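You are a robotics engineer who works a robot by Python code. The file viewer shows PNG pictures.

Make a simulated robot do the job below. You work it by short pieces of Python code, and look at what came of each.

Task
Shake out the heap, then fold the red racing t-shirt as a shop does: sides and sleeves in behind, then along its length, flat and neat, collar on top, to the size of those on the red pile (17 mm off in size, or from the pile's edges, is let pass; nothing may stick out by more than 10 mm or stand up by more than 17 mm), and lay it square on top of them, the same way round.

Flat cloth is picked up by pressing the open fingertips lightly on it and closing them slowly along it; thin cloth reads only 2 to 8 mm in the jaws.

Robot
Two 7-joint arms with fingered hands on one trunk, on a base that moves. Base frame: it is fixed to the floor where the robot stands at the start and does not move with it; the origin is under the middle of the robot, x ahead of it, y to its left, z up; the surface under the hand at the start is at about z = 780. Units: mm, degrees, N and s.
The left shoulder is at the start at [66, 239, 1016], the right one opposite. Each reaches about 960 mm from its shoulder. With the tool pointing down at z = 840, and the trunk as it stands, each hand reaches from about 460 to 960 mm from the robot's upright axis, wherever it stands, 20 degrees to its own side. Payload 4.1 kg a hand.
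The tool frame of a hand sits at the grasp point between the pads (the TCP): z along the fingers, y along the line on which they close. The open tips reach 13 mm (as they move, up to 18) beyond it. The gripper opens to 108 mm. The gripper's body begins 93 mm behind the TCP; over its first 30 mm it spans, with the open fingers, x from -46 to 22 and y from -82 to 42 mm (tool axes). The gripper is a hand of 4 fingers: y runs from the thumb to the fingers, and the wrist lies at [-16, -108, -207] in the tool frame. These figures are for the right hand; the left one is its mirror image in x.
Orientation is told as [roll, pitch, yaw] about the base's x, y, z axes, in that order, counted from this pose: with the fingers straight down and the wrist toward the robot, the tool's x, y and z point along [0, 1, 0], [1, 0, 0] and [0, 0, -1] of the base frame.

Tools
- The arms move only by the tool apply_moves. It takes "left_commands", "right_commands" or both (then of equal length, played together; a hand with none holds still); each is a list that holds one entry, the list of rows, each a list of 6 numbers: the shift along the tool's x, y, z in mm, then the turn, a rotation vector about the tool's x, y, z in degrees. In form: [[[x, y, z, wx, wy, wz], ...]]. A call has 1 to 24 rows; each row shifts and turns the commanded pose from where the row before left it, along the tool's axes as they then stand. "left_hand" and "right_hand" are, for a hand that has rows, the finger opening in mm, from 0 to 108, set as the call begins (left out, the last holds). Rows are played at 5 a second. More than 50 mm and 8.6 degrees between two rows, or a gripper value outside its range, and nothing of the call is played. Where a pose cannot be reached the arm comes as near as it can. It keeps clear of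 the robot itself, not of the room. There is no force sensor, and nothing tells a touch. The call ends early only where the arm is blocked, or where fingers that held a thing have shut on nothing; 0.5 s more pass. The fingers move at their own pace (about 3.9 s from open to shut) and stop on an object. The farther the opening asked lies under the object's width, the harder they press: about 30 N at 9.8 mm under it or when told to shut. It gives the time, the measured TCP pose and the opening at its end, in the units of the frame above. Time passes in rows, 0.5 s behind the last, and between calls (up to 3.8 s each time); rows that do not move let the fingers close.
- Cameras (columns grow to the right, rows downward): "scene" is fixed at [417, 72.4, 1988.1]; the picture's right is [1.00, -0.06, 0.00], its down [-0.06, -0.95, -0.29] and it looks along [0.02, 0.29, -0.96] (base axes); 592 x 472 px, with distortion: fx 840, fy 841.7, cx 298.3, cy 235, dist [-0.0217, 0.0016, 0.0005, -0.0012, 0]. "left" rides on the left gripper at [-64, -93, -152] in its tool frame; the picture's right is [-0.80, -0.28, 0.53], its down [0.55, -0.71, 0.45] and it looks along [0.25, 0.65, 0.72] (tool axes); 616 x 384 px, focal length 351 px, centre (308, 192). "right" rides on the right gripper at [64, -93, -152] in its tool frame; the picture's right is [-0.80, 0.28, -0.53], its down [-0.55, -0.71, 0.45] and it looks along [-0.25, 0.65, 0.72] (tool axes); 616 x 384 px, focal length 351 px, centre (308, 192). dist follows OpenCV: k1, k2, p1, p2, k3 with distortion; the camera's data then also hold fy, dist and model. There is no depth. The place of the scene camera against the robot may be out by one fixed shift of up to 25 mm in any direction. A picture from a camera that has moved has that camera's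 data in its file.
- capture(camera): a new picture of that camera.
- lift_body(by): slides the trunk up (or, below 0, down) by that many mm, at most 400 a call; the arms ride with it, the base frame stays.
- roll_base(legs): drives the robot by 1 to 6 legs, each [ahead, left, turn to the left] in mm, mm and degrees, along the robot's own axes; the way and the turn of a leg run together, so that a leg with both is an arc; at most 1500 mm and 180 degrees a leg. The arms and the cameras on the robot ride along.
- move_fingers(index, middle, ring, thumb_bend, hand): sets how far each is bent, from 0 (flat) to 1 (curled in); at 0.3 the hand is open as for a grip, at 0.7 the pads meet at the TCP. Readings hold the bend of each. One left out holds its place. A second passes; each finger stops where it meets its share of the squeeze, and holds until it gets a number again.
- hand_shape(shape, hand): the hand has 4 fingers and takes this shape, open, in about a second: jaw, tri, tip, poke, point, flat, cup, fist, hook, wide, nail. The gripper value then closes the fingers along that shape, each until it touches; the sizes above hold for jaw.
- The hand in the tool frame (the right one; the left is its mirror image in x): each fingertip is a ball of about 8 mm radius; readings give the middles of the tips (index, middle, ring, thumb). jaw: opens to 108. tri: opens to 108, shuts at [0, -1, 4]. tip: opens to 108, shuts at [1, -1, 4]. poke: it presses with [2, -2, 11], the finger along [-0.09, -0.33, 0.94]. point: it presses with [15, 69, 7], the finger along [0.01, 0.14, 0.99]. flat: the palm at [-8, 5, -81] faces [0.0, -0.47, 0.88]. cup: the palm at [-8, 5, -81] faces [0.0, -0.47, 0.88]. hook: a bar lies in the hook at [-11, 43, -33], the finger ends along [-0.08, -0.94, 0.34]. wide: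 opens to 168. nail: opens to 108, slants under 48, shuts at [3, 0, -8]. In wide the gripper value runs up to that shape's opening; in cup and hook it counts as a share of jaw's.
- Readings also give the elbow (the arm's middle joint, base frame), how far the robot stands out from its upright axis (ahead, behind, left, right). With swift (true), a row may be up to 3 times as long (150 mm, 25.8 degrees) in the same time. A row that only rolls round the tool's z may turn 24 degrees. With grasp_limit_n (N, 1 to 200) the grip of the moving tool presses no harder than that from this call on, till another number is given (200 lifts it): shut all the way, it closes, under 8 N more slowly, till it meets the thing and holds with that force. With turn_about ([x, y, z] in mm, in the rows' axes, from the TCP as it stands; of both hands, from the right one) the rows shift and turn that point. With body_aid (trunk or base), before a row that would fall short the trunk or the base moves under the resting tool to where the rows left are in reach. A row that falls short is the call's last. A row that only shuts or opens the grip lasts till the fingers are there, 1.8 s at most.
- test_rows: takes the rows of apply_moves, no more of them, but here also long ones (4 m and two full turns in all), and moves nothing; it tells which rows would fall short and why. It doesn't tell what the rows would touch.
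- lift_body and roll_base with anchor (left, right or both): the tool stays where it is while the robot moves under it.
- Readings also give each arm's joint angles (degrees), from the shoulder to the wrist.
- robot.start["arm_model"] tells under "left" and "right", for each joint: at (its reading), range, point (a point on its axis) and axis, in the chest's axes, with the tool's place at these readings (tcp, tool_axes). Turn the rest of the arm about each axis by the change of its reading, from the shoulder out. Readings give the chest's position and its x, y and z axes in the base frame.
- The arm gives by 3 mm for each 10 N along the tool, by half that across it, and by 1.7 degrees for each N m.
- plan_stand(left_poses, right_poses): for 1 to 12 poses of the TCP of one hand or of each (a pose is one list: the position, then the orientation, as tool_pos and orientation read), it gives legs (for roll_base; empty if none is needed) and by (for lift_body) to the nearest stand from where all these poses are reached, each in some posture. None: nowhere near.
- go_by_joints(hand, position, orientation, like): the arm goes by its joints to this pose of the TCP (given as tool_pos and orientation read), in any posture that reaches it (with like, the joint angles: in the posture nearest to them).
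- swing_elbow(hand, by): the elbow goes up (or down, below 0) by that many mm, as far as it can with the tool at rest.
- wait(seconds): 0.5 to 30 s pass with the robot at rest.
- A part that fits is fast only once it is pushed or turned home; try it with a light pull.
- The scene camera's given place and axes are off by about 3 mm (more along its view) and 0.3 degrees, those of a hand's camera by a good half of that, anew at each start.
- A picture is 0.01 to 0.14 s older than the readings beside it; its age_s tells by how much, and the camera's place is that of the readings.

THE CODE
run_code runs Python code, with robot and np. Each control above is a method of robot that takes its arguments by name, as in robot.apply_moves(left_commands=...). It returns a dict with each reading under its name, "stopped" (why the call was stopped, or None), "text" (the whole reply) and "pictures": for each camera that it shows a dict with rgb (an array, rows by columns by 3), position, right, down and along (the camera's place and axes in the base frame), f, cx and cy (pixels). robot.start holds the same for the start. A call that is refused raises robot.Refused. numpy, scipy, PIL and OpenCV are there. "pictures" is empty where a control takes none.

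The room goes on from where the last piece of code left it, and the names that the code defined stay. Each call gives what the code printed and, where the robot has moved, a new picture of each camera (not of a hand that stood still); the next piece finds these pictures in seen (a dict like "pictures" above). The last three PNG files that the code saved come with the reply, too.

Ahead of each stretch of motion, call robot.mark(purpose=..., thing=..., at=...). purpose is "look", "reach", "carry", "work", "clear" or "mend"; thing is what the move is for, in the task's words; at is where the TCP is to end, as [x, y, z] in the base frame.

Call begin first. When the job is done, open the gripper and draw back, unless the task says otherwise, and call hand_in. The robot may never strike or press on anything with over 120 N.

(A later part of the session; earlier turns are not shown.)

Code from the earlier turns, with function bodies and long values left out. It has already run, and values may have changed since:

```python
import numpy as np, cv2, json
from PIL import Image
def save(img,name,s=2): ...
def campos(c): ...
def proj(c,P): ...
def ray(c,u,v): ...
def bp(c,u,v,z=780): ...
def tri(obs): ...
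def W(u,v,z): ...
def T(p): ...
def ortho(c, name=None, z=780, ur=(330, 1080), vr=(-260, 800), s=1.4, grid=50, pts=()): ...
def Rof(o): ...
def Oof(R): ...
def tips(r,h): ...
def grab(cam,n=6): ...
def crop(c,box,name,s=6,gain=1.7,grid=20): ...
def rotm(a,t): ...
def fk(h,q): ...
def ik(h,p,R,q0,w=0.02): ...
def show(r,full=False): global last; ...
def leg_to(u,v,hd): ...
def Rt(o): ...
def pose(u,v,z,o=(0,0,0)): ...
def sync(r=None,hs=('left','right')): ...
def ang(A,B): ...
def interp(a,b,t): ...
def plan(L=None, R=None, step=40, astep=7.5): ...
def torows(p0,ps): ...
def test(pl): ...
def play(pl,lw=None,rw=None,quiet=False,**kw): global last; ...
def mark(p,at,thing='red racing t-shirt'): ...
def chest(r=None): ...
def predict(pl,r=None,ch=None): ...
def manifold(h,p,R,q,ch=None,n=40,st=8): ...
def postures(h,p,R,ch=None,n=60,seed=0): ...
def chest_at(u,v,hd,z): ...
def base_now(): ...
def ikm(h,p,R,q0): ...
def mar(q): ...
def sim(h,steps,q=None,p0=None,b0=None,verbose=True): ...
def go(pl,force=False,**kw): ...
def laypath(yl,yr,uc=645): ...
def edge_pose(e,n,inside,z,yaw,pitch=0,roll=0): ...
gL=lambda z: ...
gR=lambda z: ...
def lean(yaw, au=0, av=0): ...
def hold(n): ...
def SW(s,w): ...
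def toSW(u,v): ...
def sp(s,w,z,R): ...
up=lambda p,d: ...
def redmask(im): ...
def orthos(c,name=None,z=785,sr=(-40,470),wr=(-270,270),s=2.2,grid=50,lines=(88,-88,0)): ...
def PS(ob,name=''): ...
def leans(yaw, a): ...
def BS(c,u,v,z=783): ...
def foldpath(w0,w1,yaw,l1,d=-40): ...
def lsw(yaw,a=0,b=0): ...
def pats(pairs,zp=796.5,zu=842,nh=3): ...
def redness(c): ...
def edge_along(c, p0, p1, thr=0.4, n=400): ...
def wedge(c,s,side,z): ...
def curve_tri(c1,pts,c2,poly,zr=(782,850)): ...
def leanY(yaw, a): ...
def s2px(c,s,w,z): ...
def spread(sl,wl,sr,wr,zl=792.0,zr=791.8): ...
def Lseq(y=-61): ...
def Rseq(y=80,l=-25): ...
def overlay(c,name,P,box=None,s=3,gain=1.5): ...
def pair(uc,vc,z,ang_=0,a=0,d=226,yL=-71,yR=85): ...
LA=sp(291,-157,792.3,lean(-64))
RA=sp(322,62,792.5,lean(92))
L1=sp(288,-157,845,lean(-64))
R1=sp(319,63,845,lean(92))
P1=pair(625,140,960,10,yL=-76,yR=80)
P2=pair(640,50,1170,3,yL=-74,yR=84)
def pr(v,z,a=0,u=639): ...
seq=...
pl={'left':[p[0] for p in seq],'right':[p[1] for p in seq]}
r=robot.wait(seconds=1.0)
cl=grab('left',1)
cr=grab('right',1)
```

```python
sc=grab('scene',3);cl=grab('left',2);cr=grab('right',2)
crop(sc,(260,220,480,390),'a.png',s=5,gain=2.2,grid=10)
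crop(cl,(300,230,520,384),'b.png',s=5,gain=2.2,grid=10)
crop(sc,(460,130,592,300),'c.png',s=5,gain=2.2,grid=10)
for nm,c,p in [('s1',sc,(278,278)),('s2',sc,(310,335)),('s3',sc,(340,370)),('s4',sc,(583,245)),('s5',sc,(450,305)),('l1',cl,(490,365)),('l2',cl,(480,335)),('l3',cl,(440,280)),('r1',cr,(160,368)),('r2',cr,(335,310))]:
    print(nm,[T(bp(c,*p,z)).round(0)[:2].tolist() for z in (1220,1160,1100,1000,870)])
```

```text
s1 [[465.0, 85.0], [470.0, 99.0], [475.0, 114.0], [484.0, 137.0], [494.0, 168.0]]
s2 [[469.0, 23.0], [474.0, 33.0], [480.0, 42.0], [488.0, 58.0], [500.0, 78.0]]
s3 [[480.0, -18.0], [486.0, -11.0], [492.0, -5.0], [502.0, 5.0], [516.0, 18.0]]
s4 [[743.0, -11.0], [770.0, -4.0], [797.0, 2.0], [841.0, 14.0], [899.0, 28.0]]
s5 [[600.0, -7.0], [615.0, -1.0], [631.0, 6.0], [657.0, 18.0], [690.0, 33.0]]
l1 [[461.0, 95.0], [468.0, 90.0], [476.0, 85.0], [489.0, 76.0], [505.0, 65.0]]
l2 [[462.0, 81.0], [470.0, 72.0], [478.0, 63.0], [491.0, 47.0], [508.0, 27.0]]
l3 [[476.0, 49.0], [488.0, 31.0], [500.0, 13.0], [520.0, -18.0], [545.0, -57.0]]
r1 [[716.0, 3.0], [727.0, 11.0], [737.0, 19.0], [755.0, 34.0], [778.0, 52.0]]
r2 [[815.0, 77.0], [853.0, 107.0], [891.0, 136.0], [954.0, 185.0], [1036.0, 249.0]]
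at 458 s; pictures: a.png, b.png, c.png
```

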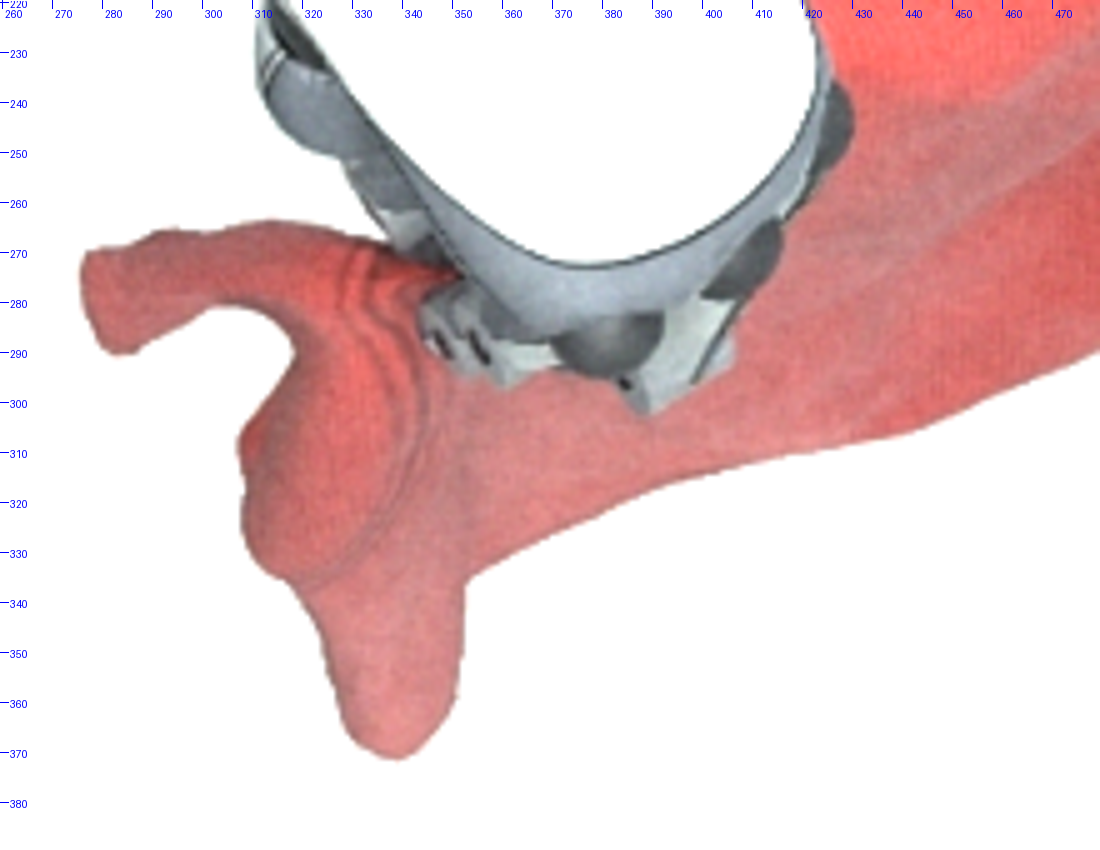

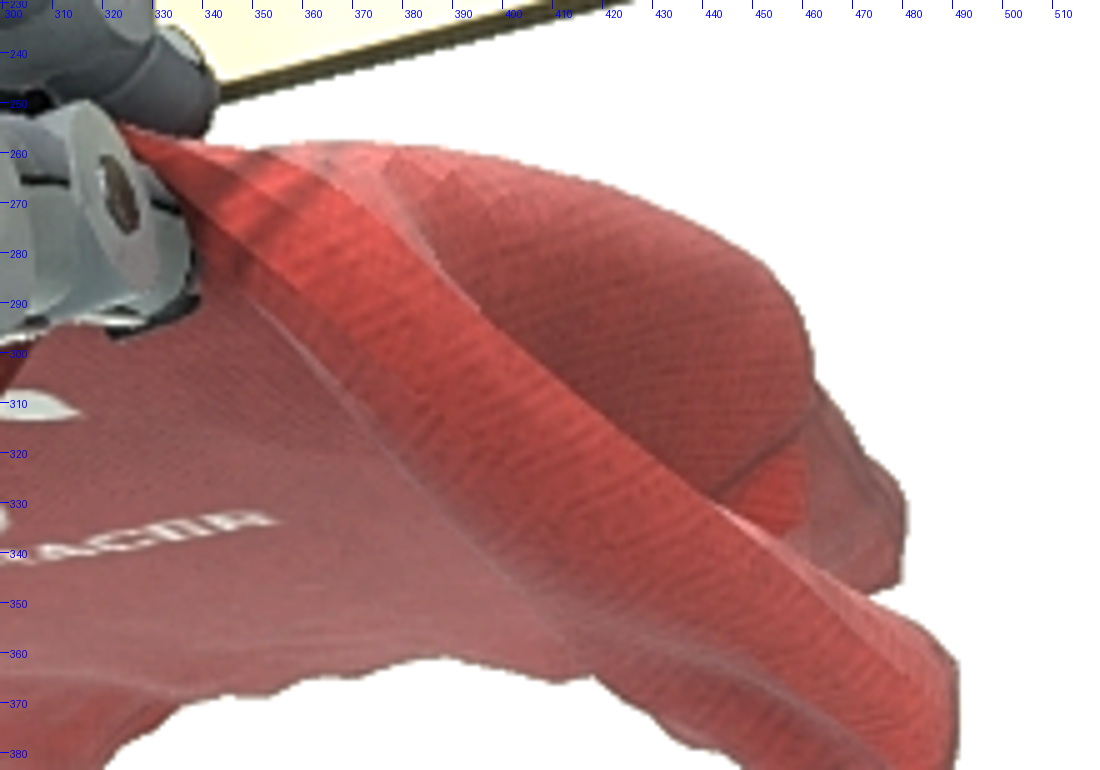

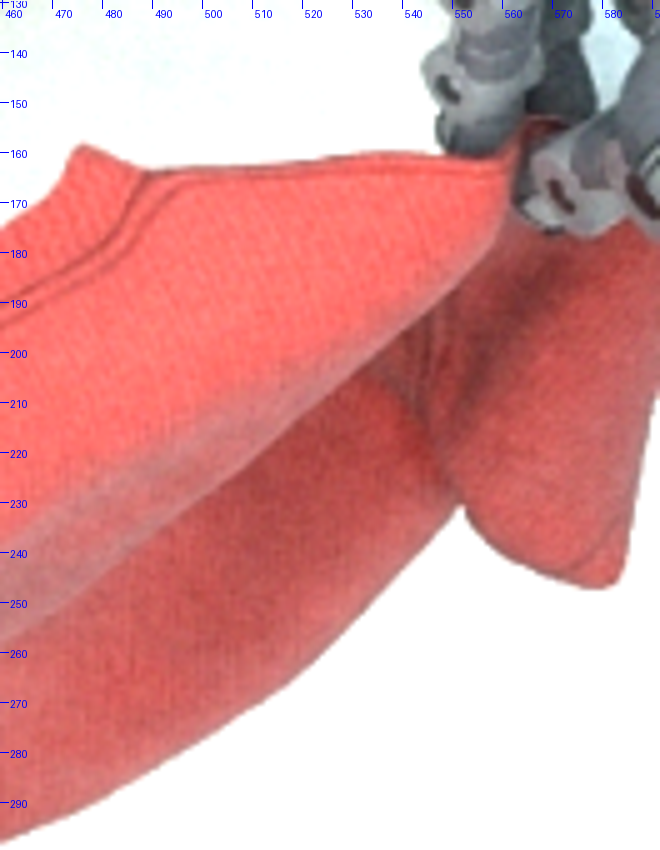

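```python
for nm,p in [('shorts',(343,195)),('shorts',(420,198)),('shorts',(485,187)),('grey',(315,172)),('grey',(315,205)),('edge',(345,248)),('edge',(528,205)),('edge2',(527,201)),('box',(298,150))]:
    print(nm,T(bp(cl,*p,780)).round(0))
sync()
def pl_(v,z,a=0,u=627,an=0): return pair(u,v,z,an,a,d=226,yL=-74,yR=84)
seq=[pl_(-165,1235,0,u=632),pl_(-175,1198,0,u=632),pl_(-78,1120,0,u=630),pl_(77,965),pl_(200,842),pl_(244,808),pl_(266,799)]
_=sim('left',[(p[0],None) for p in seq]);_=sim('right',[(p[1],None) for p in seq])
```

```text
shorts [ 743. -325.  780.]
shorts [ 568. -259.  780.]
shorts [ 447. -243.  780.]
grey [ 820. -422.  780.]
grey [ 822. -322.  780.]
edge [ 748. -190.  780.]
edge [ 391. -186.  780.]
edge2 [ 391. -194.  780.]
box [ 874. -520.  780.]
  l [ 519. -165. 1235.] q [122.  -6. -68.  74. 104. -52.  13.] el [ 378.  263. 1432.] vmax 437 marg 17 err 0.0
  l [ 519. -175. 1198.] q [121.  -8. -71.  74. 102. -49.  14.] el [ 381.  254. 1414.] vmax 254 marg 15 err 0.0
  l [ 517.  -78. 1120.] q [111.   4. -82.  96.  90. -39.  24.] el [ 405.  353. 1394.] vmax 353 marg 19 err 0.0
  l [514.  77. 965.] q [ 92.  18. -98. 110.  66. -31.  27.] el [ 401.  491. 1294.] vmax 491 marg 29 err 0.0
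  l [514. 200. 842.] q [  80.   27. -109.  107.   60.  -20.   16.] el [ 361.  567. 1227.] vmax 567 marg 34 err 0.0
  l [514. 244. 808.] q [  79.   29. -113.  104.   62.  -14.   10.] el [ 352.  582. 1223.] vmax 582 marg 34 err 0.0
  l [514. 266. 799.] q [  80.   30. -116.  103.   64.  -11.    8.] el [ 349.  587. 1230.] vmax 587 marg 31 err 0.0
  r [ 745. -165. 1235.] q [ 64.  95. -59.  67. -45.  86. 108.] el [ 438. -358. 1357.] vmax -278 marg 29 err 0.0
  r [ 745. -175. 1198.] q [ 59.  96. -59.  69. -43.  82. 104.] el [ 431. -366. 1350.] vmax -366 marg 33 err 0.0
  r [ 743.  -78. 1120.] q [ 57.  90. -61.  80. -48.  67. 112.] el [ 457. -350. 1320.] vmax -350 marg 39 err 0.0
  r [740.  77. 965.] q [ 56.  70. -69.  80. -61.  48. 123.] el [ 524. -273. 1234.] vmax -273 marg 49 err 0.0
  r [740. 200. 842.] q [ 56.  49. -74.  65. -66.  40. 124.] el [ 555. -162. 1152.] vmax -162 marg 47 err 0.0
  r [740. 244. 808.] q [ 56.  41. -75.  56. -66.  39. 122.] el [ 555. -114. 1126.] vmax -114 marg 50 err 0.0
  r [740. 266. 799.] q [ 56.  37. -75.  52. -66.  38. 122.] el [ 554.  -91. 1119.] vmax -91 marg 50 err 0.0
at 458 s; pictures: none, as the robot has not moved
```

```python
seq=[pl_(-120,1262,0,u=634,an=1),pl_(-162,1235,0,u=632),pl_(-164,1200,0,u=632),pl_(-72,1122,0,u=630),pl_(80,965),pl_(150,893)]
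mark('work',pl_(266,799)[0])
r=go(plan(L=[p[0] for p in seq],R=[p[1] for p in seq],step=[30,14,12,24,28,26]))
```

```text
NOT PLAYED: left hand would fall short: row 5, 6, 7, 8, 9, 10, 11, 12 (row 5: the arm would meet the robot's body; short by 18.0 mm and 0.0 degrees; another posture of the arm reaches the last pose; with body_aid the robot looks for a place from which the rows are in reach)
left fingertips at the last pose, as now bent (base frame): [[419.0, 319.0, 887.0], [432.0, 328.0, 887.0], [445.0, 344.0, 892.0], [416.0, 335.0, 887.0]]
right fingertips at the last pose, as now bent (base frame): [[622.0, 416.0, 888.0], [638.0, 420.0, 887.0], [659.0, 421.0, 893.0], [634.0, 405.0, 889.0]]
Traceback (most recent call last):
  File "code172", line 3, in <module>
    r=go(plan(L=[p[0] for p in seq],R=[p[1] for p in seq],step=[30,14,12,24,28,26]))
  File "code23", line 6, in go
    print('NOT PLAYED:',t['text']);raise RuntimeError('short')
                                   ^^^^^^^^^^^^^^^^^^^^^^^^^^^
RuntimeError: short
at 458 s; pictures: scene
```

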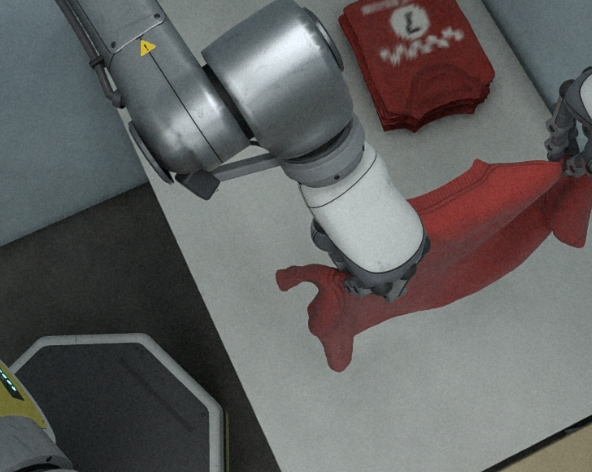

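```python
seq=[pl_(-162,1235,0,u=632),pl_(-164,1200,0,u=632),pl_(-72,1122,0,u=630),pl_(80,965),pl_(200,842),pl_(266,799)]
for b in [(37,123,21.8),(37,40,21.8),(45,60,12),(50,80,8),(50,40,12),(60,60,8),(60,100,3)]:
    bb=(*b,1268)
    qa,_=sim('left',[(seq[0][0],bb)],verbose=False)
    q1,r1=sim('left',[(p[0],bb) for p in seq],verbose=False)
    q2,r2=sim('right',[(p[1],bb) for p in seq],verbose=False)
    print(b,'L',qa.round(),np.array(r1)[:,0].max().round(),np.array(r1)[:,2].min().round(),np.array(r1)[:,1].max().round(),'R',np.array(r2)[:,0].max().round(),np.array(r2)[:,2].round(),q2.round())
```

```text
(37, 123, 21.8) L [122.  -6. -68.  75. 104. -52.  13.] 0.0 17.0 587.0 R 0.0 [29. 34. 39. 48. 47. 48.] [ 56.  37. -75.  52. -67.  39. 122.]
(37, 40, 21.8) L [117.   7. -71.  90. 103. -50.  16.] 0.0 28.0 558.0 R 0.0 [34. 39. 43. 39. 39. 36.] [ 60.  25. -73.  38. -69.  41. 122.]
(45, 60, 12) L [116.  15. -75.  98.  98. -48.  26.] 0.0 20.0 581.0 R 0.0 [31. 34. 39. 42. 42. 23.] [ 64.  10. -71.  25. -68.  46. 113.]
(50, 80, 8) L [116.  17. -76.  99.  96. -48.  31.] 0.0 18.0 604.0 R 0.0 [29. 32. 37. 45. 43. 20.] [ 64.   7. -71.  22. -67.  47. 110.]
(50, 40, 12) L [115.  18. -75. 102.  97. -48.  28.] 0.0 18.0 568.0 R 0.0 [32. 36. 40. 40. 40. 19.] [ 64.   7. -71.  21. -68.  46. 112.]
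(60, 60, 8) L [116.  20. -76. 104.  95. -48.  33.] 0.0 15.0 597.0 R 0.0 [31. 34. 39. 41. 42. 20.] [ 65.   5. -71.  22. -68.  46. 111.]
(60, 100, 3) L [116.  20. -78. 102.  93. -48.  37.] 0.0 14.0 625.0 R 0.0 [27. 30. 35. 46. 41. 17.] [ 65.   2. -71.  19. -67.  49. 107.]
at 458 s; pictures: none, as the robot has not moved
```

```python
mark('work',pl_(266,799)[0])
r=robot.roll_base(legs=[leg_to(42,42,20)]);show(r);sync()
seq=[pl_(-125,1258,0,u=634,an=0),pl_(-162,1235,0,u=632),pl_(-164,1200,0,u=632),pl_(-72,1122,0,u=630),pl_(80,965),pl_(150,893)]
r=go(plan(L=[p[0] for p in seq],R=[p[1] for p in seq],step=[24,14,12,24,28,26]))
```

```text
t=460.0 stopped=None
 left: uvz=[ 527.5  -47.7 1282.2] rpy_t=[  0.3   0.2 -72.7] w=0.0 q=[114.3, 25.0, -67.7, 103.5, 107.2, -54.4, 14.6] el=[ 380.  382. 1466.]
 right: uvz=[ 753.1  -42.1 1282.3] rpy_t=[-0.2  0.  84.9] w=0.0 q=[82.4, 75.5, -59.8, 72.1, -57.3, 81.3, 133.4] el=[ 521. -352. 1365.]
 base uv=[39. 46.] hd=20.0 chest z=1268.0
t=469.8 stopped=None
 left: uvz=[516.1 145.9 892. ] rpy_t=[  0.1   0.  -74. ] w=0.0 q=[81.1, 36.6, -102.9, 116.0, 63.7, -26.1, 12.2] el=[ 351.  526. 1253.]
 right: uvz=[742.  145.7 891.6] rpy_t=[ 0.   0.2 84.1] w=0.0 q=[60.7, 47.1, -71.7, 67.6, -72.7, 44.0, 133.3] el=[ 565. -236. 1174.]
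 base uv=[39. 46.] hd=20.0 chest z=1267.5
 err {'left': [2.1, -4.1, -1.0], 'right': [2.0, -4.3, -1.4]}
at 470 s; pictures: scene, right, left
```

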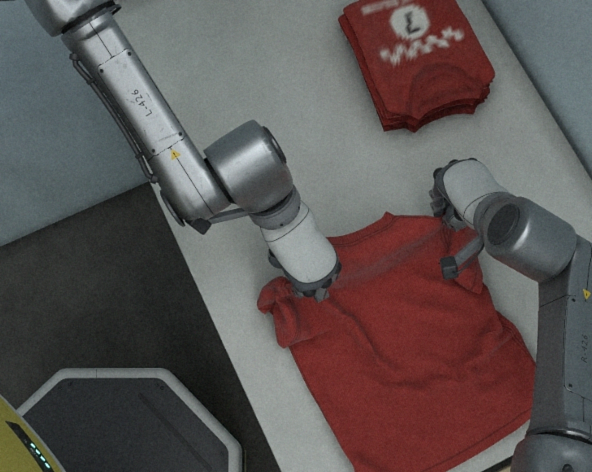

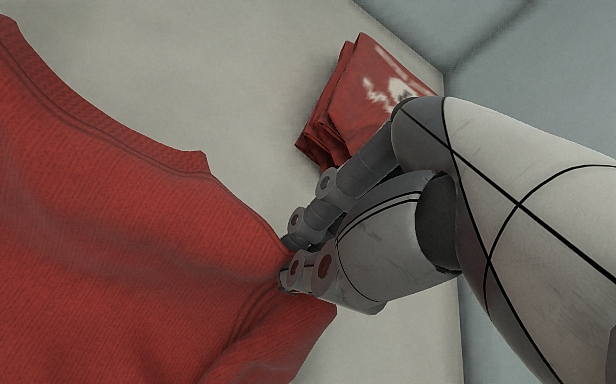

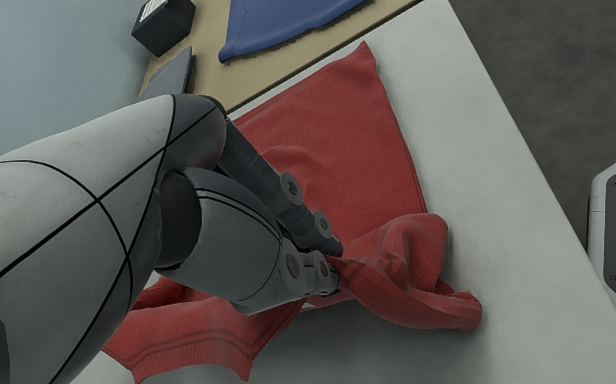

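```python
cl=seen['left'];sc=seen['scene']
for nm,c,p in [('near hem corner',cl,(362,42)),('hem mid',cl,(290,88)),('hem far',sc,(525,422)),('hem',sc,(440,468)),('near side',sc,(355,470)),('near side',sc,(300,365)),('far side',sc,(500,315)),('far side',sc,(533,360))]:
    print(nm,T(bp(c,*p,783)).round(0))
sync()
seq=[pl_(200,842),pl_(242,810),pl_(265,799)]
r=go(plan(L=[p[0] for p in seq],R=[p[1] for p in seq],step=[22,16,10]))
```

```text
near hem corner [ 492. -169.  783.]
hem mid [ 599. -159.  783.]
hem far [ 729. -151.  783.]
hem [ 591. -154.  783.]
near side [ 483. -106.  783.]
near side [476.  58. 783.]
far side [772.  -2. 783.]
far side [783. -80. 783.]
t=473.2 stopped=None
 left: uvz=[513.1 265.6 799. ] rpy_t=[  0.   -0.1 -74.1] w=0.0 q=[79.6, 41.1, -115.7, 107.1, 83.9, -11.2, -16.8] el=[ 327.  553. 1249.]
 right: uvz=[739.9 264.9 799.4] rpy_t=[ 0.  -0.2 84.1] w=0.0 q=[60.3, 24.1, -72.4, 40.6, -70.7, 40.6, 123.3] el=[ 547.  -97. 1110.]
 base uv=[39. 46.] hd=20.0 chest z=1268.7
 err {'left': [-0.9, 0.6, 0.0], 'right': [-0.1, -0.1, 0.4]}
at 473 s; pictures: scene, right, left
```

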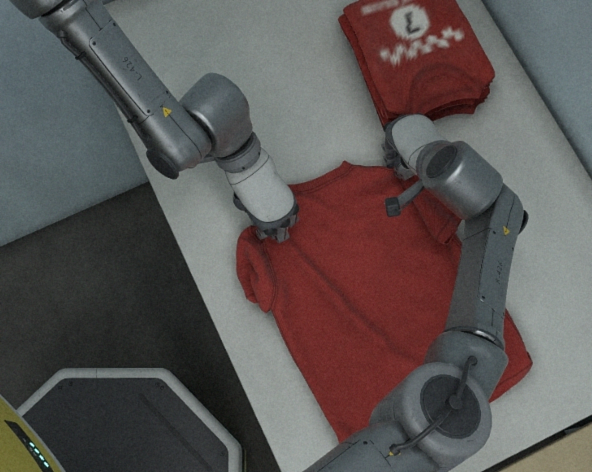

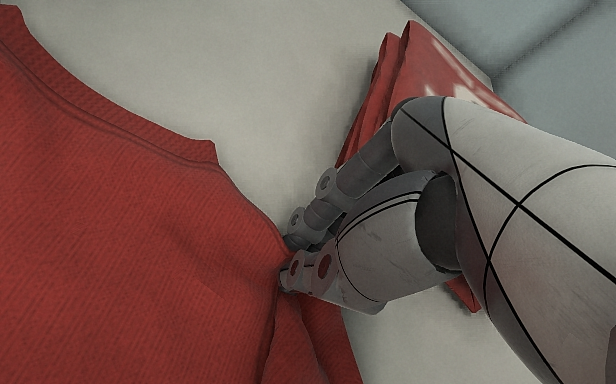

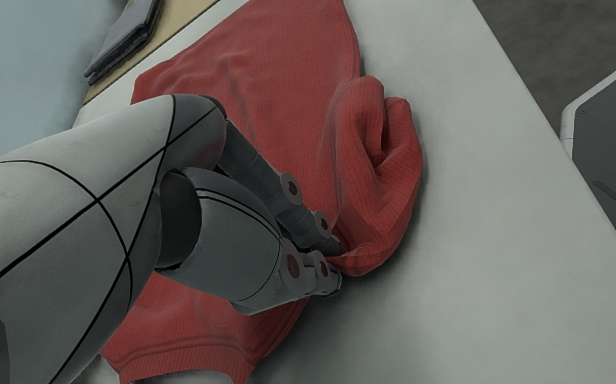

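```python
sc=grab('scene',4);cl=grab('left',2);cr=grab('right',2)
ortho(sc,'a.png',z=785,ur=(380,880),vr=(-200,360),s=2.2)
crop(cl,(280,40,480,300),'b.png',s=4,gain=2.0,grid=20)
crop(sc,(220,200,320,330),'c.png',s=7,gain=2.0,grid=10)
```

```text
at 473 s; pictures: a.png, b.png, c.png
```

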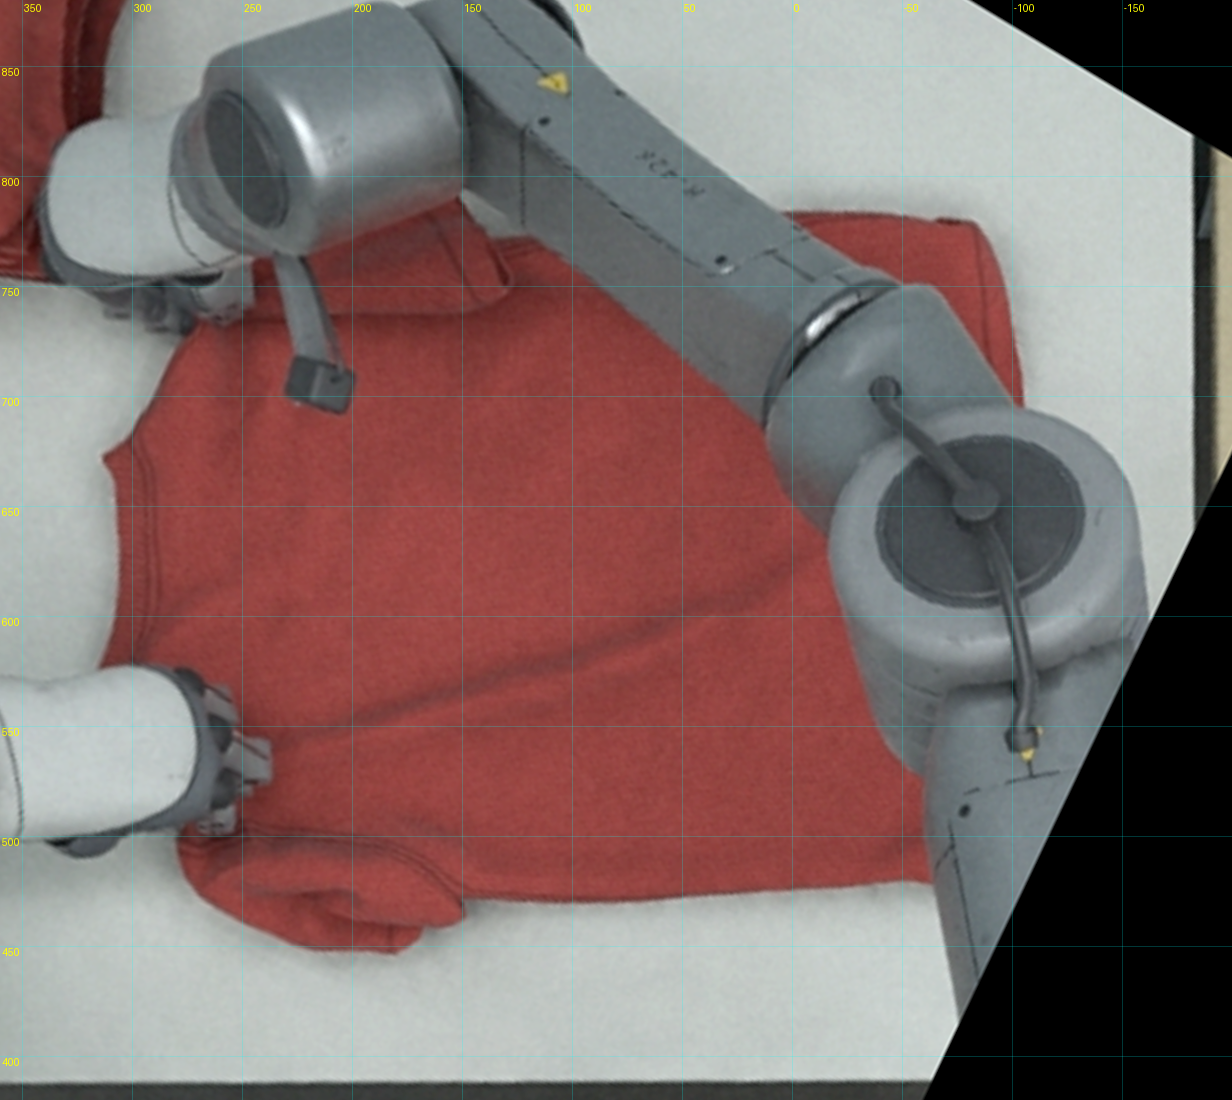

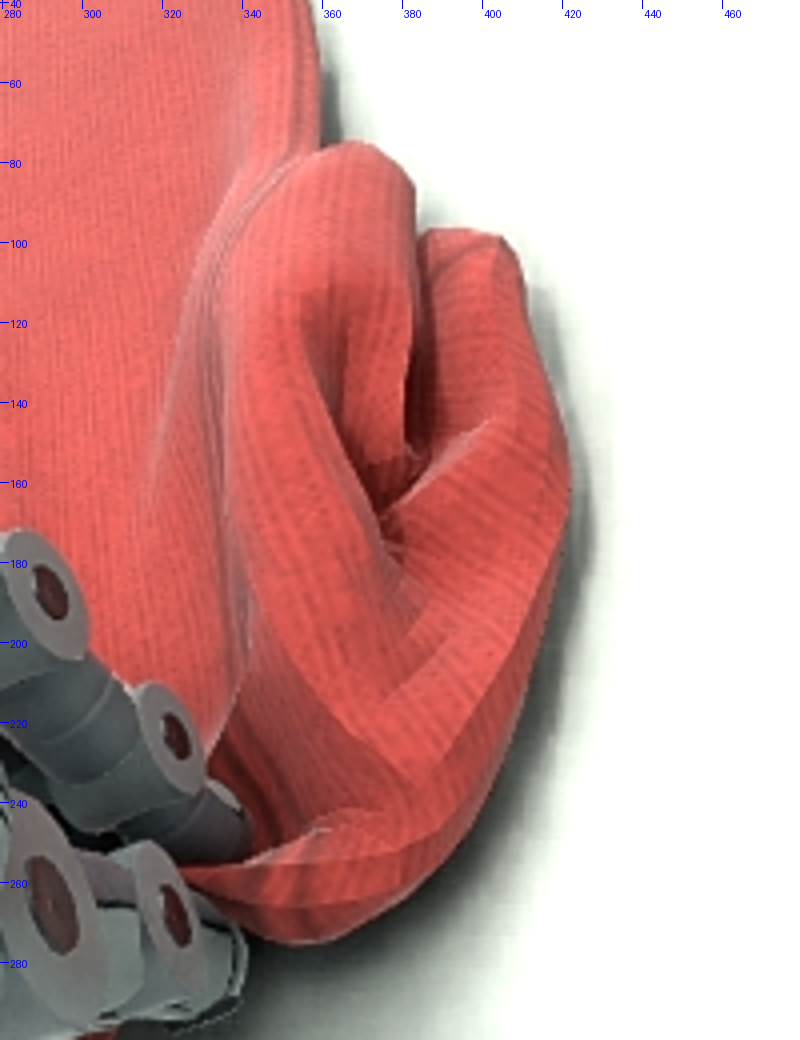

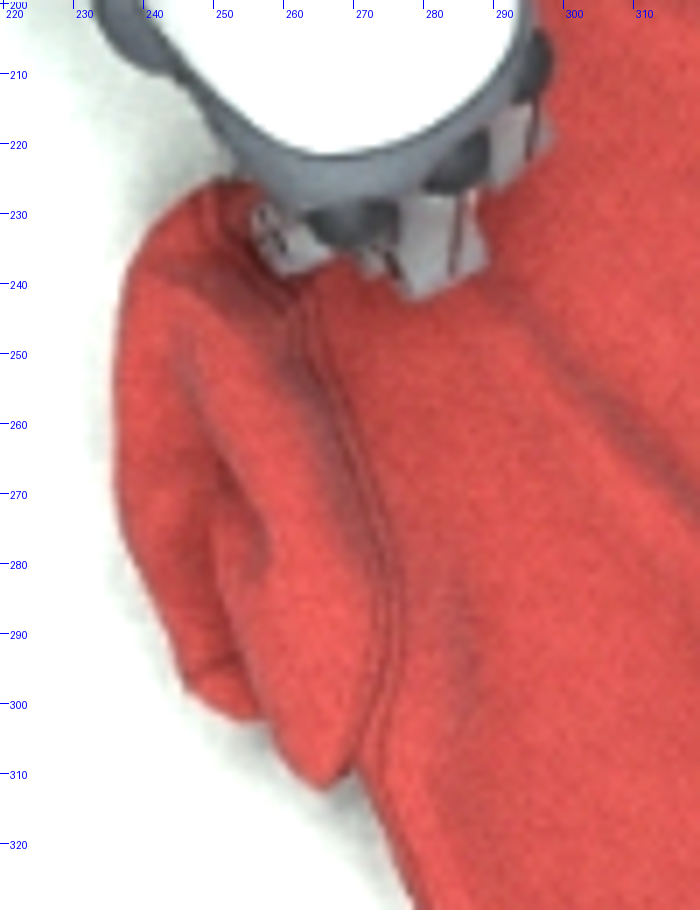

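```python
import linecache
ks=sorted([k for k in linecache.cache if k.startswith('code')],key=lambda k:int(k[4:]))
PS([(sc,246,298),(cl,406,100)],'top corner')
PS([(sc,265,312),(cl,368,75)],'lobe tip')
PS([(sc,256,279),(cl,376,172)],'valley end')
print(curve_tri(sc,[(236,250),(236,270),(242,287)],cl,[(390,257),(405,225),(421,165),(412,120)]))
for p in [(sc,246,298),(sc,256,302),(sc,236,272),(sc,248,280)]:
    print(T(bp(*p,790)).round())
sync()
for y in (-74,):
    sim('left',[(pose(500,262,840,lean(y)),None),(pose(447,205,830,lean(y)),None),(pose(447,203,795,lean(y)),None),(pose(405,228,795,lean(y-20)),None),(pose(405,228,850,lean(y-20)),None)])
```

```text
top corner [ 304.6 -217.6] [445.8 178.5 794.4] [[-0.2, 0.1], [-0.6, 0.2]]
lobe tip [ 271.4 -204.5] [462.7 147.1 798.8] [[0.3, -0.2], [0.6, -0.3]]
valley end [ 326.6 -185.4] [475.3 204.1 773.3] [[1.6, -1.3], [4.2, -2.3]]
[([376.0, -192.0], 789.5, 0.3), ([350.0, -208.0], 787.5, 0.3), ([325.0, -213.0], 782.5, 0.1)]
[446. 180. 790.]
[457. 168. 790.]
[449. 222. 790.]
[460. 203. 790.]
  l [500. 262. 840.] q [  82.   44. -114.  112.   80.  -14.  -11.] el [ 316.  567. 1272.] vmax 567 marg 32 err 0.0
  l [447. 205. 830.] q [  67.   44. -103.  120.   52.  -27.    8.] el [ 284.  582. 1190.] vmax 582 marg 24 err 0.0
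  l [447. 203. 795.] q [  64.   42. -103.  116.   50.  -26.    7.] el [ 282.  573. 1163.] vmax 573 marg 28 err 0.0
  l [405. 228. 795.] q [  85.   37. -130.  118.   67.   -4.  -12.] el [ 348.  531. 1272.] vmax 568 marg 17 err 0.0
  l [405. 228. 850.] q [  93.   39. -131.  124.   70.   -2.  -10.] el [ 348.  528. 1330.] vmax 528 marg 16 err 0.0
at 473 s; pictures: none, as the robot has not moved
```

```python
def LS(y0,y1): return [pose(490,250,850,lean(-80)),pose(447,190,835,lean(y0)),pose(447,190,792.5,lean(y0)),pose(415,215,830,lean(y1,-5)),pose(470,215,890,lean(y1,3)),pose(540,215,910,lean(y1,10)),pose(640,215,850,lean(y1,18)),pose(665,215,815,lean(y1,20))]
def RS(y): return [pose(720,220,870,lean(90)),pose(560,-50,870,lean(y-20)),pose(492,-110,792.5,lean(y)),pose(540,-110,828,lean(y,10)),pose(590,-110,808,lean(y,18)),pose(625,-110,806,lean(y,0))]
for b in [(39,46,20,1268),(39,46,20,1168),(0,46,5,1168),(-40,60,0,1168)]:
    print(b)
    _=sim('left',[(None,b)]+[(p,None) for p in LS(-110,-150)])
    _=sim('right',[(None,b)]+[(p,None) for p in RS(155)])
```

```text
(39, 46, 20, 1268)
  l [513. 266. 799.] q [  79.   40. -114.  105.   89.  -12.  -22.] el [ 328.  552. 1246.] vmax 552 marg 33 err 0.0
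  l [490. 250. 850.] q [  84.   43. -113.  114.   92.  -16.  -24.] el [ 324.  560. 1284.] vmax 560 marg 30 err 0.0
  l [447. 190. 835.] q [  78.   35. -102.  110.  109.  -36.  -59.] el [ 348.  526. 1236.] vmax 556 marg 31 err 0.0
  l [447. 190. 792.] q [  75.   33. -103.  105.  107.  -35.  -62.] el [ 348.  517. 1205.] vmax 517 marg 39 err 0.0
  l [415. 215. 830.] q [  79.   32. -101.  110.  110.  -56.  -92.] el [ 362.  506. 1235.] vmax 516 marg 34 err 0.0
  l [470. 215. 890.] q [  82.   28.  -92.   95.  126.  -73. -100.] el [ 379.  481. 1250.] vmax 496 marg 38 err 0.0
  l [540. 215. 910.] q [  82.   17.  -88.   67.  132.  -92. -109.] el [ 406.  415. 1232.] vmax 453 marg 23 err 0.0
  l [640. 215. 850.] q [  74.   -6.  -52.   21.   91. -113. -125.] el [ 406.  278. 1161.] vmax 346 marg 0 err 62.2
  l [665. 215. 815.] q [  72.   -6.  -54.   21.   91. -110. -126.] el [ 403.  280. 1150.] vmax 280 marg 5 err 96.6
  r [740. 265. 799.] q [ 60.  23. -72.  37. -70.  42. 121.] el [ 541.  -87. 1107.] vmax -87 marg 35 err 0.0
  r [720. 220. 870.] q [ 62.  36. -73.  58. -72.  46. 127.] el [ 564. -162. 1150.] vmax -128 marg 45 err 0.0
  r [560. -50. 870.] q [ 43.  68. -67.  94. -64.  65.  83.] el [ 485. -386. 1180.] vmax -198 marg 50 err 0.0
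  r [ 492. -110.  792.] q [ 36.  68. -72.  95. -71.  67.  64.] el [ 462. -401. 1156.] vmax -392 marg 48 err 0.0
  r [ 540. -110.  828.] q [ 41.  64. -71.  81. -61.  83.  59.] el [ 486. -373. 1154.] vmax -373 marg 32 err 0.0
  r [ 590. -110.  808.] q [ 45.  54. -74.  57. -57.  96.  49.] el [ 511. -312. 1123.] vmax -312 marg 19 err 0.0
  r [ 625. -110.  806.] q [ 45.  60. -71.  69. -65.  81.  51.] el [ 505. -344. 1149.] vmax -329 marg 26 err 0.0
(39, 46, 20, 1168)
  l [513. 266. 799.] q [  88.   47. -111.  115.   95.  -18.  -20.] el [ 312.  570. 1218.] vmax 570 marg 29 err 0.0
  l [490. 250. 850.] q [  92.   50. -106.  121.  102.  -23.  -26.] el [ 301.  576. 1248.] vmax 576 marg 23 err 0.0
  l [447. 190. 835.] q [ 86.  42. -96. 118. 115. -41. -55.] el [ 338.  544. 1202.] vmax 572 marg 23 err 0.0
  l [447. 190. 792.] q [ 83.  39. -98. 115. 111. -39. -56.] el [ 343.  537. 1175.] vmax 537 marg 29 err 0.0
  l [415. 215. 830.] q [ 86.  38. -94. 118. 117. -62. -88.] el [ 352.  526. 1197.] vmax 537 marg 26 err 0.0
  l [470. 215. 890.] q [ 89.  34. -86. 100. 132. -79. -95.] el [ 371.  497. 1209.] vmax 514 marg 32 err 0.0
  l [540. 215. 910.] q [  89.   23.  -83.   74.  138.  -96. -102.] el [ 402.  436. 1192.] vmax 471 marg 19 err 0.0
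  l [640. 215. 850.] q [  86.   -2.  -77.   22.  124. -115. -122.] el [ 423.  285. 1126.] vmax 387 marg 0 err 42.5
  l [665. 215. 815.] q [  81.   -3.  -64.   21.  108. -115. -122.] el [ 418.  283. 1103.] vmax 283 marg 0 err 73.2
  r [740. 265. 799.] q [ 67.  32. -74.  52. -73.  45. 135.] el [ 570. -120. 1069.] vmax -98 marg 37 err 0.0
  r [720. 220. 870.] q [ 70.  42. -72.  66. -71.  51. 136.] el [ 579. -179. 1111.] vmax -151 marg 36 err 0.0
  r [560. -50. 870.] q [ 49.  75. -64. 101. -60.  70.  90.] el [ 486. -400. 1134.] vmax -213 marg 41 err 0.0
  r [ 492. -110.  792.] q [ 41.  76. -68. 105. -66.  72.  70.] el [ 461. -422. 1113.] vmax -409 marg 39 err 0.0
  r [ 540. -110.  828.] q [ 46.  72. -68.  91. -56.  87.  66.] el [ 486. -395. 1108.] vmax -395 marg 28 err 0.0
  r [ 590. -110.  808.] q [ 49.  63. -71.  71. -53.  99.  59.] el [ 513. -346. 1076.] vmax -346 marg 16 err 0.0
  r [ 625. -110.  806.] q [ 50.  68. -68.  79. -62.  86.  59.] el [ 505. -369. 1103.] vmax -358 marg 22 err 0.0
(0, 46, 5, 1168)
  l [513. 266. 799.] q [  86.   64. -117.  120.   88.  -13.  -14.] el [ 329.  567. 1235.] vmax 567 marg 24 err 0.0
  l [490. 250. 850.] q [  90.   67. -112.  126.   98.  -20.  -23.] el [ 314.  574. 1263.] vmax 574 marg 18 err 0.0
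  l [447. 190. 835.] q [  84.   58. -100.  123.  114.  -36.  -54.] el [ 356.  541. 1223.] vmax 569 marg 19 err 0.0
  l [447. 190. 792.] q [  81.   55. -102.  120.  111.  -33.  -55.] el [ 364.  534. 1196.] vmax 534 marg 24 err 0.0
  l [415. 215. 830.] q [ 84.  55. -97. 123. 117. -57. -87.] el [ 371.  524. 1216.] vmax 534 marg 21 err 0.0
  l [470. 215. 890.] q [ 87.  51. -89. 106. 134. -74. -95.] el [ 387.  501. 1227.] vmax 514 marg 29 err 0.0
  l [540. 215. 910.] q [  86.   42.  -86.   81.  140.  -91. -102.] el [ 418.  448. 1209.] vmax 478 marg 24 err 0.0
  l [640. 215. 850.] q [  82.   14.  -85.   23.  133. -115. -123.] el [ 449.  282. 1127.] vmax 409 marg 0 err 22.7
  l [665. 215. 815.] q [  78.   12.  -70.   21.  117. -115. -123.] el [ 444.  279. 1103.] vmax 279 marg 0 err 53.2
  r [740. 265. 799.] q [  84.   -2. -147.   15.   22.   49.   99.] el [ 451.  -34. 1083.] vmax -27 marg 0 err 14.3
  r [720. 220. 870.] q [  96.   11. -137.   42.   15.   46.   92.] el [ 482.  -82. 1193.] vmax -50 marg 4 err 0.0
  r [560. -50. 870.] q [ 101.   48. -135.   88.  -11.   55.   53.] el [ 461. -302. 1285.] vmax -117 marg 12 err 0.0
  r [ 492. -110.  792.] q [  95.   49. -138.   92.  -23.   54.   39.] el [ 462. -319. 1250.] vmax -309 marg 9 err 0.0
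  r [ 540. -110.  828.] q [  93.   44. -137.   75.  -16.   76.   36.] el [ 475. -291. 1234.] vmax -291 marg 10 err 0.0
  r [ 590. -110.  808.] q [  84.   33. -138.   47.   -9.   97.   31.] el [ 488. -241. 1154.] vmax -241 marg 9 err 0.0
  r [ 625. -110.  806.] q [  90.   39. -136.   59.  -15.   76.   31.] el [ 484. -266. 1206.] vmax -253 marg 10 err 0.0
(-40, 60, 0, 1168)
  l [513. 266. 799.] q [  85.   66. -115.  116.   96.  -14.  -20.] el [ 322.  562. 1234.] vmax 562 marg 28 err 0.0
  l [490. 250. 850.] q [  89.   70. -110.  122.  103.  -21.  -26.] el [ 307.  571. 1260.] vmax 571 marg 22 err 0.0
  l [447. 190. 835.] q [ 83.  61. -98. 119. 117. -38. -57.] el [ 346.  537. 1220.] vmax 566 marg 22 err 0.0
  l [447. 190. 792.] q [  79.   58. -100.  116.  114.  -35.  -58.] el [ 354.  530. 1193.] vmax 530 marg 28 err 0.0
  l [415. 215. 830.] q [ 82.  57. -95. 119. 119. -59. -89.] el [ 360.  521. 1212.] vmax 529 marg 25 err 0.0
  l [470. 215. 890.] q [ 85.  54. -88. 102. 134. -76. -96.] el [ 376.  495. 1222.] vmax 510 marg 30 err 0.0
  l [540. 215. 910.] q [  85.   43.  -85.   75.  140.  -94. -103.] el [ 407.  437. 1203.] vmax 469 marg 21 err 0.0
  l [640. 215. 850.] q [  81.   18.  -78.   22.  127. -115. -122.] el [ 430.  285. 1126.] vmax 391 marg 0 err 37.4
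  l [665. 215. 815.] q [  76.   16.  -63.   21.  111. -115. -122.] el [ 425.  282. 1102.] vmax 282 marg 0 err 68.1
  r [740. 265. 799.] q [  85.   -4. -147.   16.   24.   46.   95.] el [ 397.  -41. 1086.] vmax -16 marg 0 err 55.0
  r [720. 220. 870.] q [  89.   -0. -147.   15.   23.   59.   94.] el [ 411.  -56. 1122.] vmax -49 marg 0 err 38.1
  r [560. -50. 870.] q [ 101.   37. -138.   73.   -3.   64.   47.] el [ 415. -262. 1272.] vmax -70 marg 0 err 7.0
  r [ 492. -110.  792.] q [  96.   39. -141.   80.  -15.   61.   31.] el [ 414. -284. 1242.] vmax -271 marg 6 err 0.0
  r [ 540. -110.  828.] q [  93.   32. -141.   58.   -9.   86.   30.] el [ 426. -249. 1209.] vmax -249 marg 6 err 0.0
  r [ 590. -110.  808.] q [  77.   18. -147.   13.   -0.  115.   27.] el [ 418. -193. 1075.] vmax -193 marg 0 err 14.2
  r [ 625. -110.  806.] q [  86.   24. -142.   33.   -7.   91.   25.] el [ 430. -216. 1148.] vmax -190 marg 0 err 0.8
at 473 s; pictures: none, as the robot has not moved
```

```python
def LN(): return [pose(470,230,860,lean(-20)),pose(448,187,835,lean(70)),pose(448,187,792.5,lean(70,-5)),pose(410,215,825,lean(18,-5)),pose(470,215,890,lean(12,5)),pose(540,215,905,lean(9,12)),pose(640,215,850,lean(6,19)),pose(665,215,815,lean(6,20)),pose(720,215,815,lean(6,-10))]
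def RN(): return [pose(492,-105,835,lean(5)),pose(492,-105,792.5,lean(5,-5)),pose(540,-108,828,lean(5,10)),pose(595,-108,808,lean(5,18)),pose(635,-108,806,lean(5,-12))]
def LF(): return [pose(800,170,835,lean(-50)),pose(800,170,792.5,lean(-50)),pose(835,215,830,lean(-14)),pose(715,215,900,lean(-3,-16)),pose(600,215,815,lean(2,-30)),pose(550,215,815,lean(2,-8))]
def RF(): return [pose(770,-75,835,lean(4)),pose(770,-75,792.5,lean(4,-3)),pose(715,-90,828,lean(8,-11)),pose(670,-95,809,lean(10,-18)),pose(630,-95,805,lean(10,0))]
def flipq(q): q=np.array(q,float);q[4]+=180*(1 if q[4]<0 else -1);q[5]*=-1;q[6]+=180*(1 if q[6]<0 else -1);return q
def ik0(h,p,b,q0):
    c,A=chest_at(*b);return ik(h,A.T@(p[0]-c),A.T@p[1],np.array(q0,float))
for cz in (1168,1268):
  for bn in [(-160,60,0),(-130,60,0),(-180,40,5)]:
    b=(*bn,cz);bf=(10,70,0,cz)
    q1,r1=sim('left',[(LN()[0],b)]+[(p,None) for p in LN()[1:]]+[(pose(780,200,860,lean(-10)),bf)]+[(p,None) for p in LF()],verbose=False)
    qr,e=ik0('right',RN()[0],b,[50,30,-60,100,110,-50,0])
    q2,r2=sim('right',[(p,None) for p in RN()]+[(RF()[0],bf)]+[(p,None) for p in RF()],q=qr,p0=RN()[0],b0=b,verbose=False)
    print(cz,bn,'\n L',np.array(r1)[:,0].round().max(),np.array(r1)[:,2].round(),np.array(r1)[:,1].max().round(),'\n R',qr.round(),round(e),np.array(r2)[:,0].round().max(),np.array(r2)[:,2].round())
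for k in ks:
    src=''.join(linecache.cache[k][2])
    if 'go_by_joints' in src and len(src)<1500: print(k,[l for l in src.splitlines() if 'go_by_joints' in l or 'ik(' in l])
print(robot.start['arm_model']['right']['at'])
```

```text
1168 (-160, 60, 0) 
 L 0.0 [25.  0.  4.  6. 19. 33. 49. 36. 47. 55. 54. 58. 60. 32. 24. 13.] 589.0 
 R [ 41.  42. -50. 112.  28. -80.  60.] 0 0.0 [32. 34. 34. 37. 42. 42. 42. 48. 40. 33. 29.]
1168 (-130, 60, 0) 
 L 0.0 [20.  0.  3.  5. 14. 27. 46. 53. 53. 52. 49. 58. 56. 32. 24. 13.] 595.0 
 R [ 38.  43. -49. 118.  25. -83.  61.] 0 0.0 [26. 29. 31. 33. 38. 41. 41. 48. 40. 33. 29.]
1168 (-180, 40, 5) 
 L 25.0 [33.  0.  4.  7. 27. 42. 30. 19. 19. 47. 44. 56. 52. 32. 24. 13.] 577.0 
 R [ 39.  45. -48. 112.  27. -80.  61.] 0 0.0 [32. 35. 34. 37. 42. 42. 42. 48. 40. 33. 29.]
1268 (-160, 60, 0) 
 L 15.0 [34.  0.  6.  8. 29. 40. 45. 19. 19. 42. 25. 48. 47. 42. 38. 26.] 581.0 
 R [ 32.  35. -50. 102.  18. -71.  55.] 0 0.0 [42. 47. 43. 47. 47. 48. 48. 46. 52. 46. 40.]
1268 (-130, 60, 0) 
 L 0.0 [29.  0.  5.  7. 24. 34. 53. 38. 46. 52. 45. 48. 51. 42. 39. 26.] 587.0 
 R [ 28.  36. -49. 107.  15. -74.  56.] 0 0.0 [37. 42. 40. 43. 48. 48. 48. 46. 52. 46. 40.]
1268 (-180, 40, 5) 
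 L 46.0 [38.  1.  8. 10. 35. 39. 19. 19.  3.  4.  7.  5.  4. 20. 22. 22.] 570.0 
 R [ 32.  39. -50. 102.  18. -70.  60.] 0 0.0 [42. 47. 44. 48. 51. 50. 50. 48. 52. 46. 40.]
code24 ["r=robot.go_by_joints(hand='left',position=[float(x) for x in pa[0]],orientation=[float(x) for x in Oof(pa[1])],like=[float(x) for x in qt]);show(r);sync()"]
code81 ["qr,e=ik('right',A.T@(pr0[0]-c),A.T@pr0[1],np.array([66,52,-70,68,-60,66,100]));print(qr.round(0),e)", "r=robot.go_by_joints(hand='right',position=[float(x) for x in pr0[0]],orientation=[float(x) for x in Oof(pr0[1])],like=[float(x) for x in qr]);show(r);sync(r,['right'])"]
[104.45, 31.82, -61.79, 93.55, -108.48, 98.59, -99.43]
at 473 s; pictures: none, as the robot has not moved
```

```python
for b in [(-135,60,0,1268),(-135,110,0,1268),(-135,130,-8,1268),(-135,130,-8,1200)]:
  for y in (45,60):
    print(b,y)
    _=sim('left',[(pose(400,150,860,lean(-70)),b),(pose(440,180,850,lean(-10)),None),(pose(448,187,835,lean(y)),None),(pose(448,187,792.5,lean(y,-5)),None),(pose(410,215,825,lean(5,-5)),None),(pose(665,215,815,lean(0,20)),None)])
```

```text
(-135, 60, 0, 1268) 45
  l [400. 150. 860.] q [ 64.  55. -95. 117.  51. -29.  22.] el [ 242.  539. 1207.] vmax 560 marg 27 err 0.0
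  l [440. 180. 850.] q [ 43.  46. -74. 117.  17. -71.  78.] el [ 196.  523. 1085.] vmax 550 marg 26 err 0.0
  l [448. 187. 835.] q [  39.   27.  -65.  104.   13. -110.  113.] el [ 201.  420. 1012.] vmax 511 marg 5 err 0.0
  l [448. 187. 792.] q [  37.   27.  -70.  100.    6. -103.  118.] el [185. 422. 997.] vmax 422 marg 12 err 0.0
  l [410. 215. 825.] q [ 38.  47. -79. 119.   3. -79.  96.] el [ 166.  536. 1065.] vmax 536 marg 16 err 0.0
  l [665. 215. 815.] q [ 68.  16. -72.  33.  68. -58.  33.] el [ 312.  302. 1143.] vmax 526 marg 31 err 0.0
(-135, 60, 0, 1268) 60
  l [400. 150. 860.] q [ 64.  55. -95. 117.  51. -29.  22.] el [ 242.  539. 1207.] vmax 560 marg 27 err 0.0
  l [440. 180. 850.] q [ 43.  46. -74. 117.  17. -71.  78.] el [ 196.  523. 1085.] vmax 550 marg 26 err 0.0
  l [448. 187. 835.] q [  47.   28.  -72.  102.   27. -115.  134.] el [ 237.  411. 1047.] vmax 513 marg 0 err 0.0
  l [448. 187. 792.] q [  45.   27.  -77.   98.   20. -109.  138.] el [ 223.  410. 1030.] vmax 410 marg 6 err 0.0
  l [410. 215. 825.] q [ 49.  50. -93. 120.   5. -77. 108.] el [ 207.  537. 1119.] vmax 537 marg 9 err 0.0
  l [665. 215. 815.] q [ 70.  18. -82.  35.  77. -55.  35.] el [ 317.  306. 1156.] vmax 527 marg 30 err 0.0
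(-135, 110, 0, 1268) 45
  l [400. 150. 860.] q [ 64.  48. -92. 115.  48. -33.  26.] el [ 261.  556. 1186.] vmax 572 marg 29 err 0.0
  l [440. 180. 850.] q [ 45.  39. -75. 114.  16. -75.  79.] el [ 216.  532. 1069.] vmax 564 marg 28 err 0.0
  l [448. 187. 835.] q [  41.   20.  -66.  100.   12. -112.  114.] el [ 211.  424. 1004.] vmax 520 marg 3 err 0.0
  l [448. 187. 792.] q [  38.   20.  -71.   96.    6. -105.  119.] el [195. 427. 990.] vmax 427 marg 10 err 0.0
  l [410. 215. 825.] q [ 40.  40. -80. 117.   3. -84.  96.] el [ 188.  545. 1048.] vmax 545 marg 13 err 0.0
  l [665. 215. 815.] q [ 73.   8. -83.  22.  81. -54.  32.] el [ 312.  289. 1154.] vmax 537 marg 20 err 0.5
(-135, 110, 0, 1268) 60
  l [400. 150. 860.] q [ 64.  48. -92. 115.  48. -33.  26.] el [ 261.  556. 1186.] vmax 572 marg 29 err 0.0
  l [440. 180. 850.] q [ 45.  39. -75. 114.  16. -75.  79.] el [ 216.  532. 1069.] vmax 564 marg 28 err 0.0
  l [448. 187. 835.] q [  52.   22.  -76.   98.   32. -115.  140.] el [ 260.  420. 1060.] vmax 521 marg 0 err 0.0
  l [448. 187. 792.] q [  50.   21.  -81.   94.   25. -110.  144.] el [ 247.  418. 1042.] vmax 418 marg 5 err 0.0
  l [410. 215. 825.] q [ 56.  43. -99. 118.   8. -80. 114.] el [ 246.  542. 1127.] vmax 542 marg 8 err 0.0
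  l [665. 215. 815.] q [ 73.   8. -88.  22.  86. -53.  32.] el [ 313.  290. 1157.] vmax 535 marg 20 err 0.5
(-135, 130, -8, 1268) 45
  l [400. 150. 860.] q [ 57.  55. -88. 120.  41. -36.  32.] el [ 285.  568. 1176.] vmax 583 marg 24 err 0.0
  l [440. 180. 850.] q [ 40.  45. -72. 119.  14. -78.  83.] el [ 245.  542. 1068.] vmax 574 marg 23 err 0.0
  l [448. 187. 835.] q [  39.   27.  -65.  106.   16. -115.  121.] el [ 247.  441. 1011.] vmax 529 marg 0 err 0.0
  l [448. 187. 792.] q [  37.   27.  -70.  101.    9. -109.  125.] el [232. 443. 998.] vmax 443 marg 6 err 0.0
  l [410. 215. 825.] q [ 38.  46. -81. 121.   3. -87. 104.] el [ 232.  554. 1063.] vmax 554 marg 9 err 0.0
  l [665. 215. 815.] q [ 63.  27. -72.  51.  62. -61.  49.] el [ 340.  384. 1136.] vmax 548 marg 28 err 0.0
(-135, 130, -8, 1268) 60
  l [400. 150. 860.] q [ 57.  55. -88. 120.  41. -36.  32.] el [ 285.  568. 1176.] vmax 583 marg 24 err 0.0
  l [440. 180. 850.] q [ 40.  45. -72. 119.  14. -78.  83.] el [ 245.  542. 1068.] vmax 574 marg 23 err 0.0
  l [448. 187. 835.] q [  53.   31.  -79.  105.   39. -115.  150.] el [ 305.  432. 1083.] vmax 530 marg 0 err 0.0
  l [448. 187. 792.] q [  51.   29.  -84.  101.   32. -111.  153.] el [ 293.  428. 1063.] vmax 428 marg 4 err 0.0
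  l [410. 215. 825.] q [  57.   49. -104.  122.    8.  -83.  123.] el [ 297.  535. 1150.] vmax 535 marg 7 err 0.0
  l [665. 215. 815.] q [ 71.  29. -92.  53.  77. -52.  54.] el [ 355.  382. 1178.] vmax 532 marg 27 err 0.0
(-135, 130, -8, 1200) 45
  l [400. 150. 860.] q [ 66.  60. -90. 126.  47. -37.  34.] el [ 295.  574. 1167.] vmax 589 marg 18 err 0.0
  l [440. 180. 850.] q [ 52.  51. -77. 127.  23. -81.  90.] el [ 284.  551. 1074.] vmax 581 marg 16 err 0.0
  l [448. 187. 835.] q [  57.   37.  -77.  116.   38. -115.  138.] el [ 318.  461. 1053.] vmax 538 marg 0 err 0.0
  l [448. 187. 792.] q [  54.   35.  -83.  113.   29. -111.  142.] el [ 307.  459. 1032.] vmax 459 marg 4 err 0.0
  l [410. 215. 825.] q [ 58.  53. -95. 131.  14. -89. 117.] el [ 294.  552. 1101.] vmax 552 marg 7 err 0.0
  l [665. 215. 815.] q [ 73.  35. -84.  62.  73. -61.  56.] el [ 358.  413. 1139.] vmax 550 marg 19 err 0.0
(-135, 130, -8, 1200) 60
  l [400. 150. 860.] q [ 66.  60. -90. 126.  47. -37.  34.] el [ 295.  574. 1167.] vmax 589 marg 18 err 0.0
  l [440. 180. 850.] q [ 52.  51. -77. 127.  23. -81.  90.] el [ 284.  551. 1074.] vmax 581 marg 16 err 0.0
  l [448. 187. 835.] q [  65.   36.  -83.  113.   54. -115.  157.] el [ 340.  438. 1093.] vmax 539 marg 0 err 0.0
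  l [448. 187. 792.] q [  62.   34.  -88.  111.   45. -112.  161.] el [ 332.  434. 1069.] vmax 434 marg 3 err 0.0
  l [410. 215. 825.] q [  69.   53. -108.  131.   16.  -85.  126.] el [ 318.  534. 1151.] vmax 534 marg 5 err 0.0
  l [665. 215. 815.] q [ 78.  35. -95.  63.  81. -55.  58.] el [ 364.  406. 1166.] vmax 534 marg 19 err 0.0
at 473 s; pictures: none, as the robot has not moved
```

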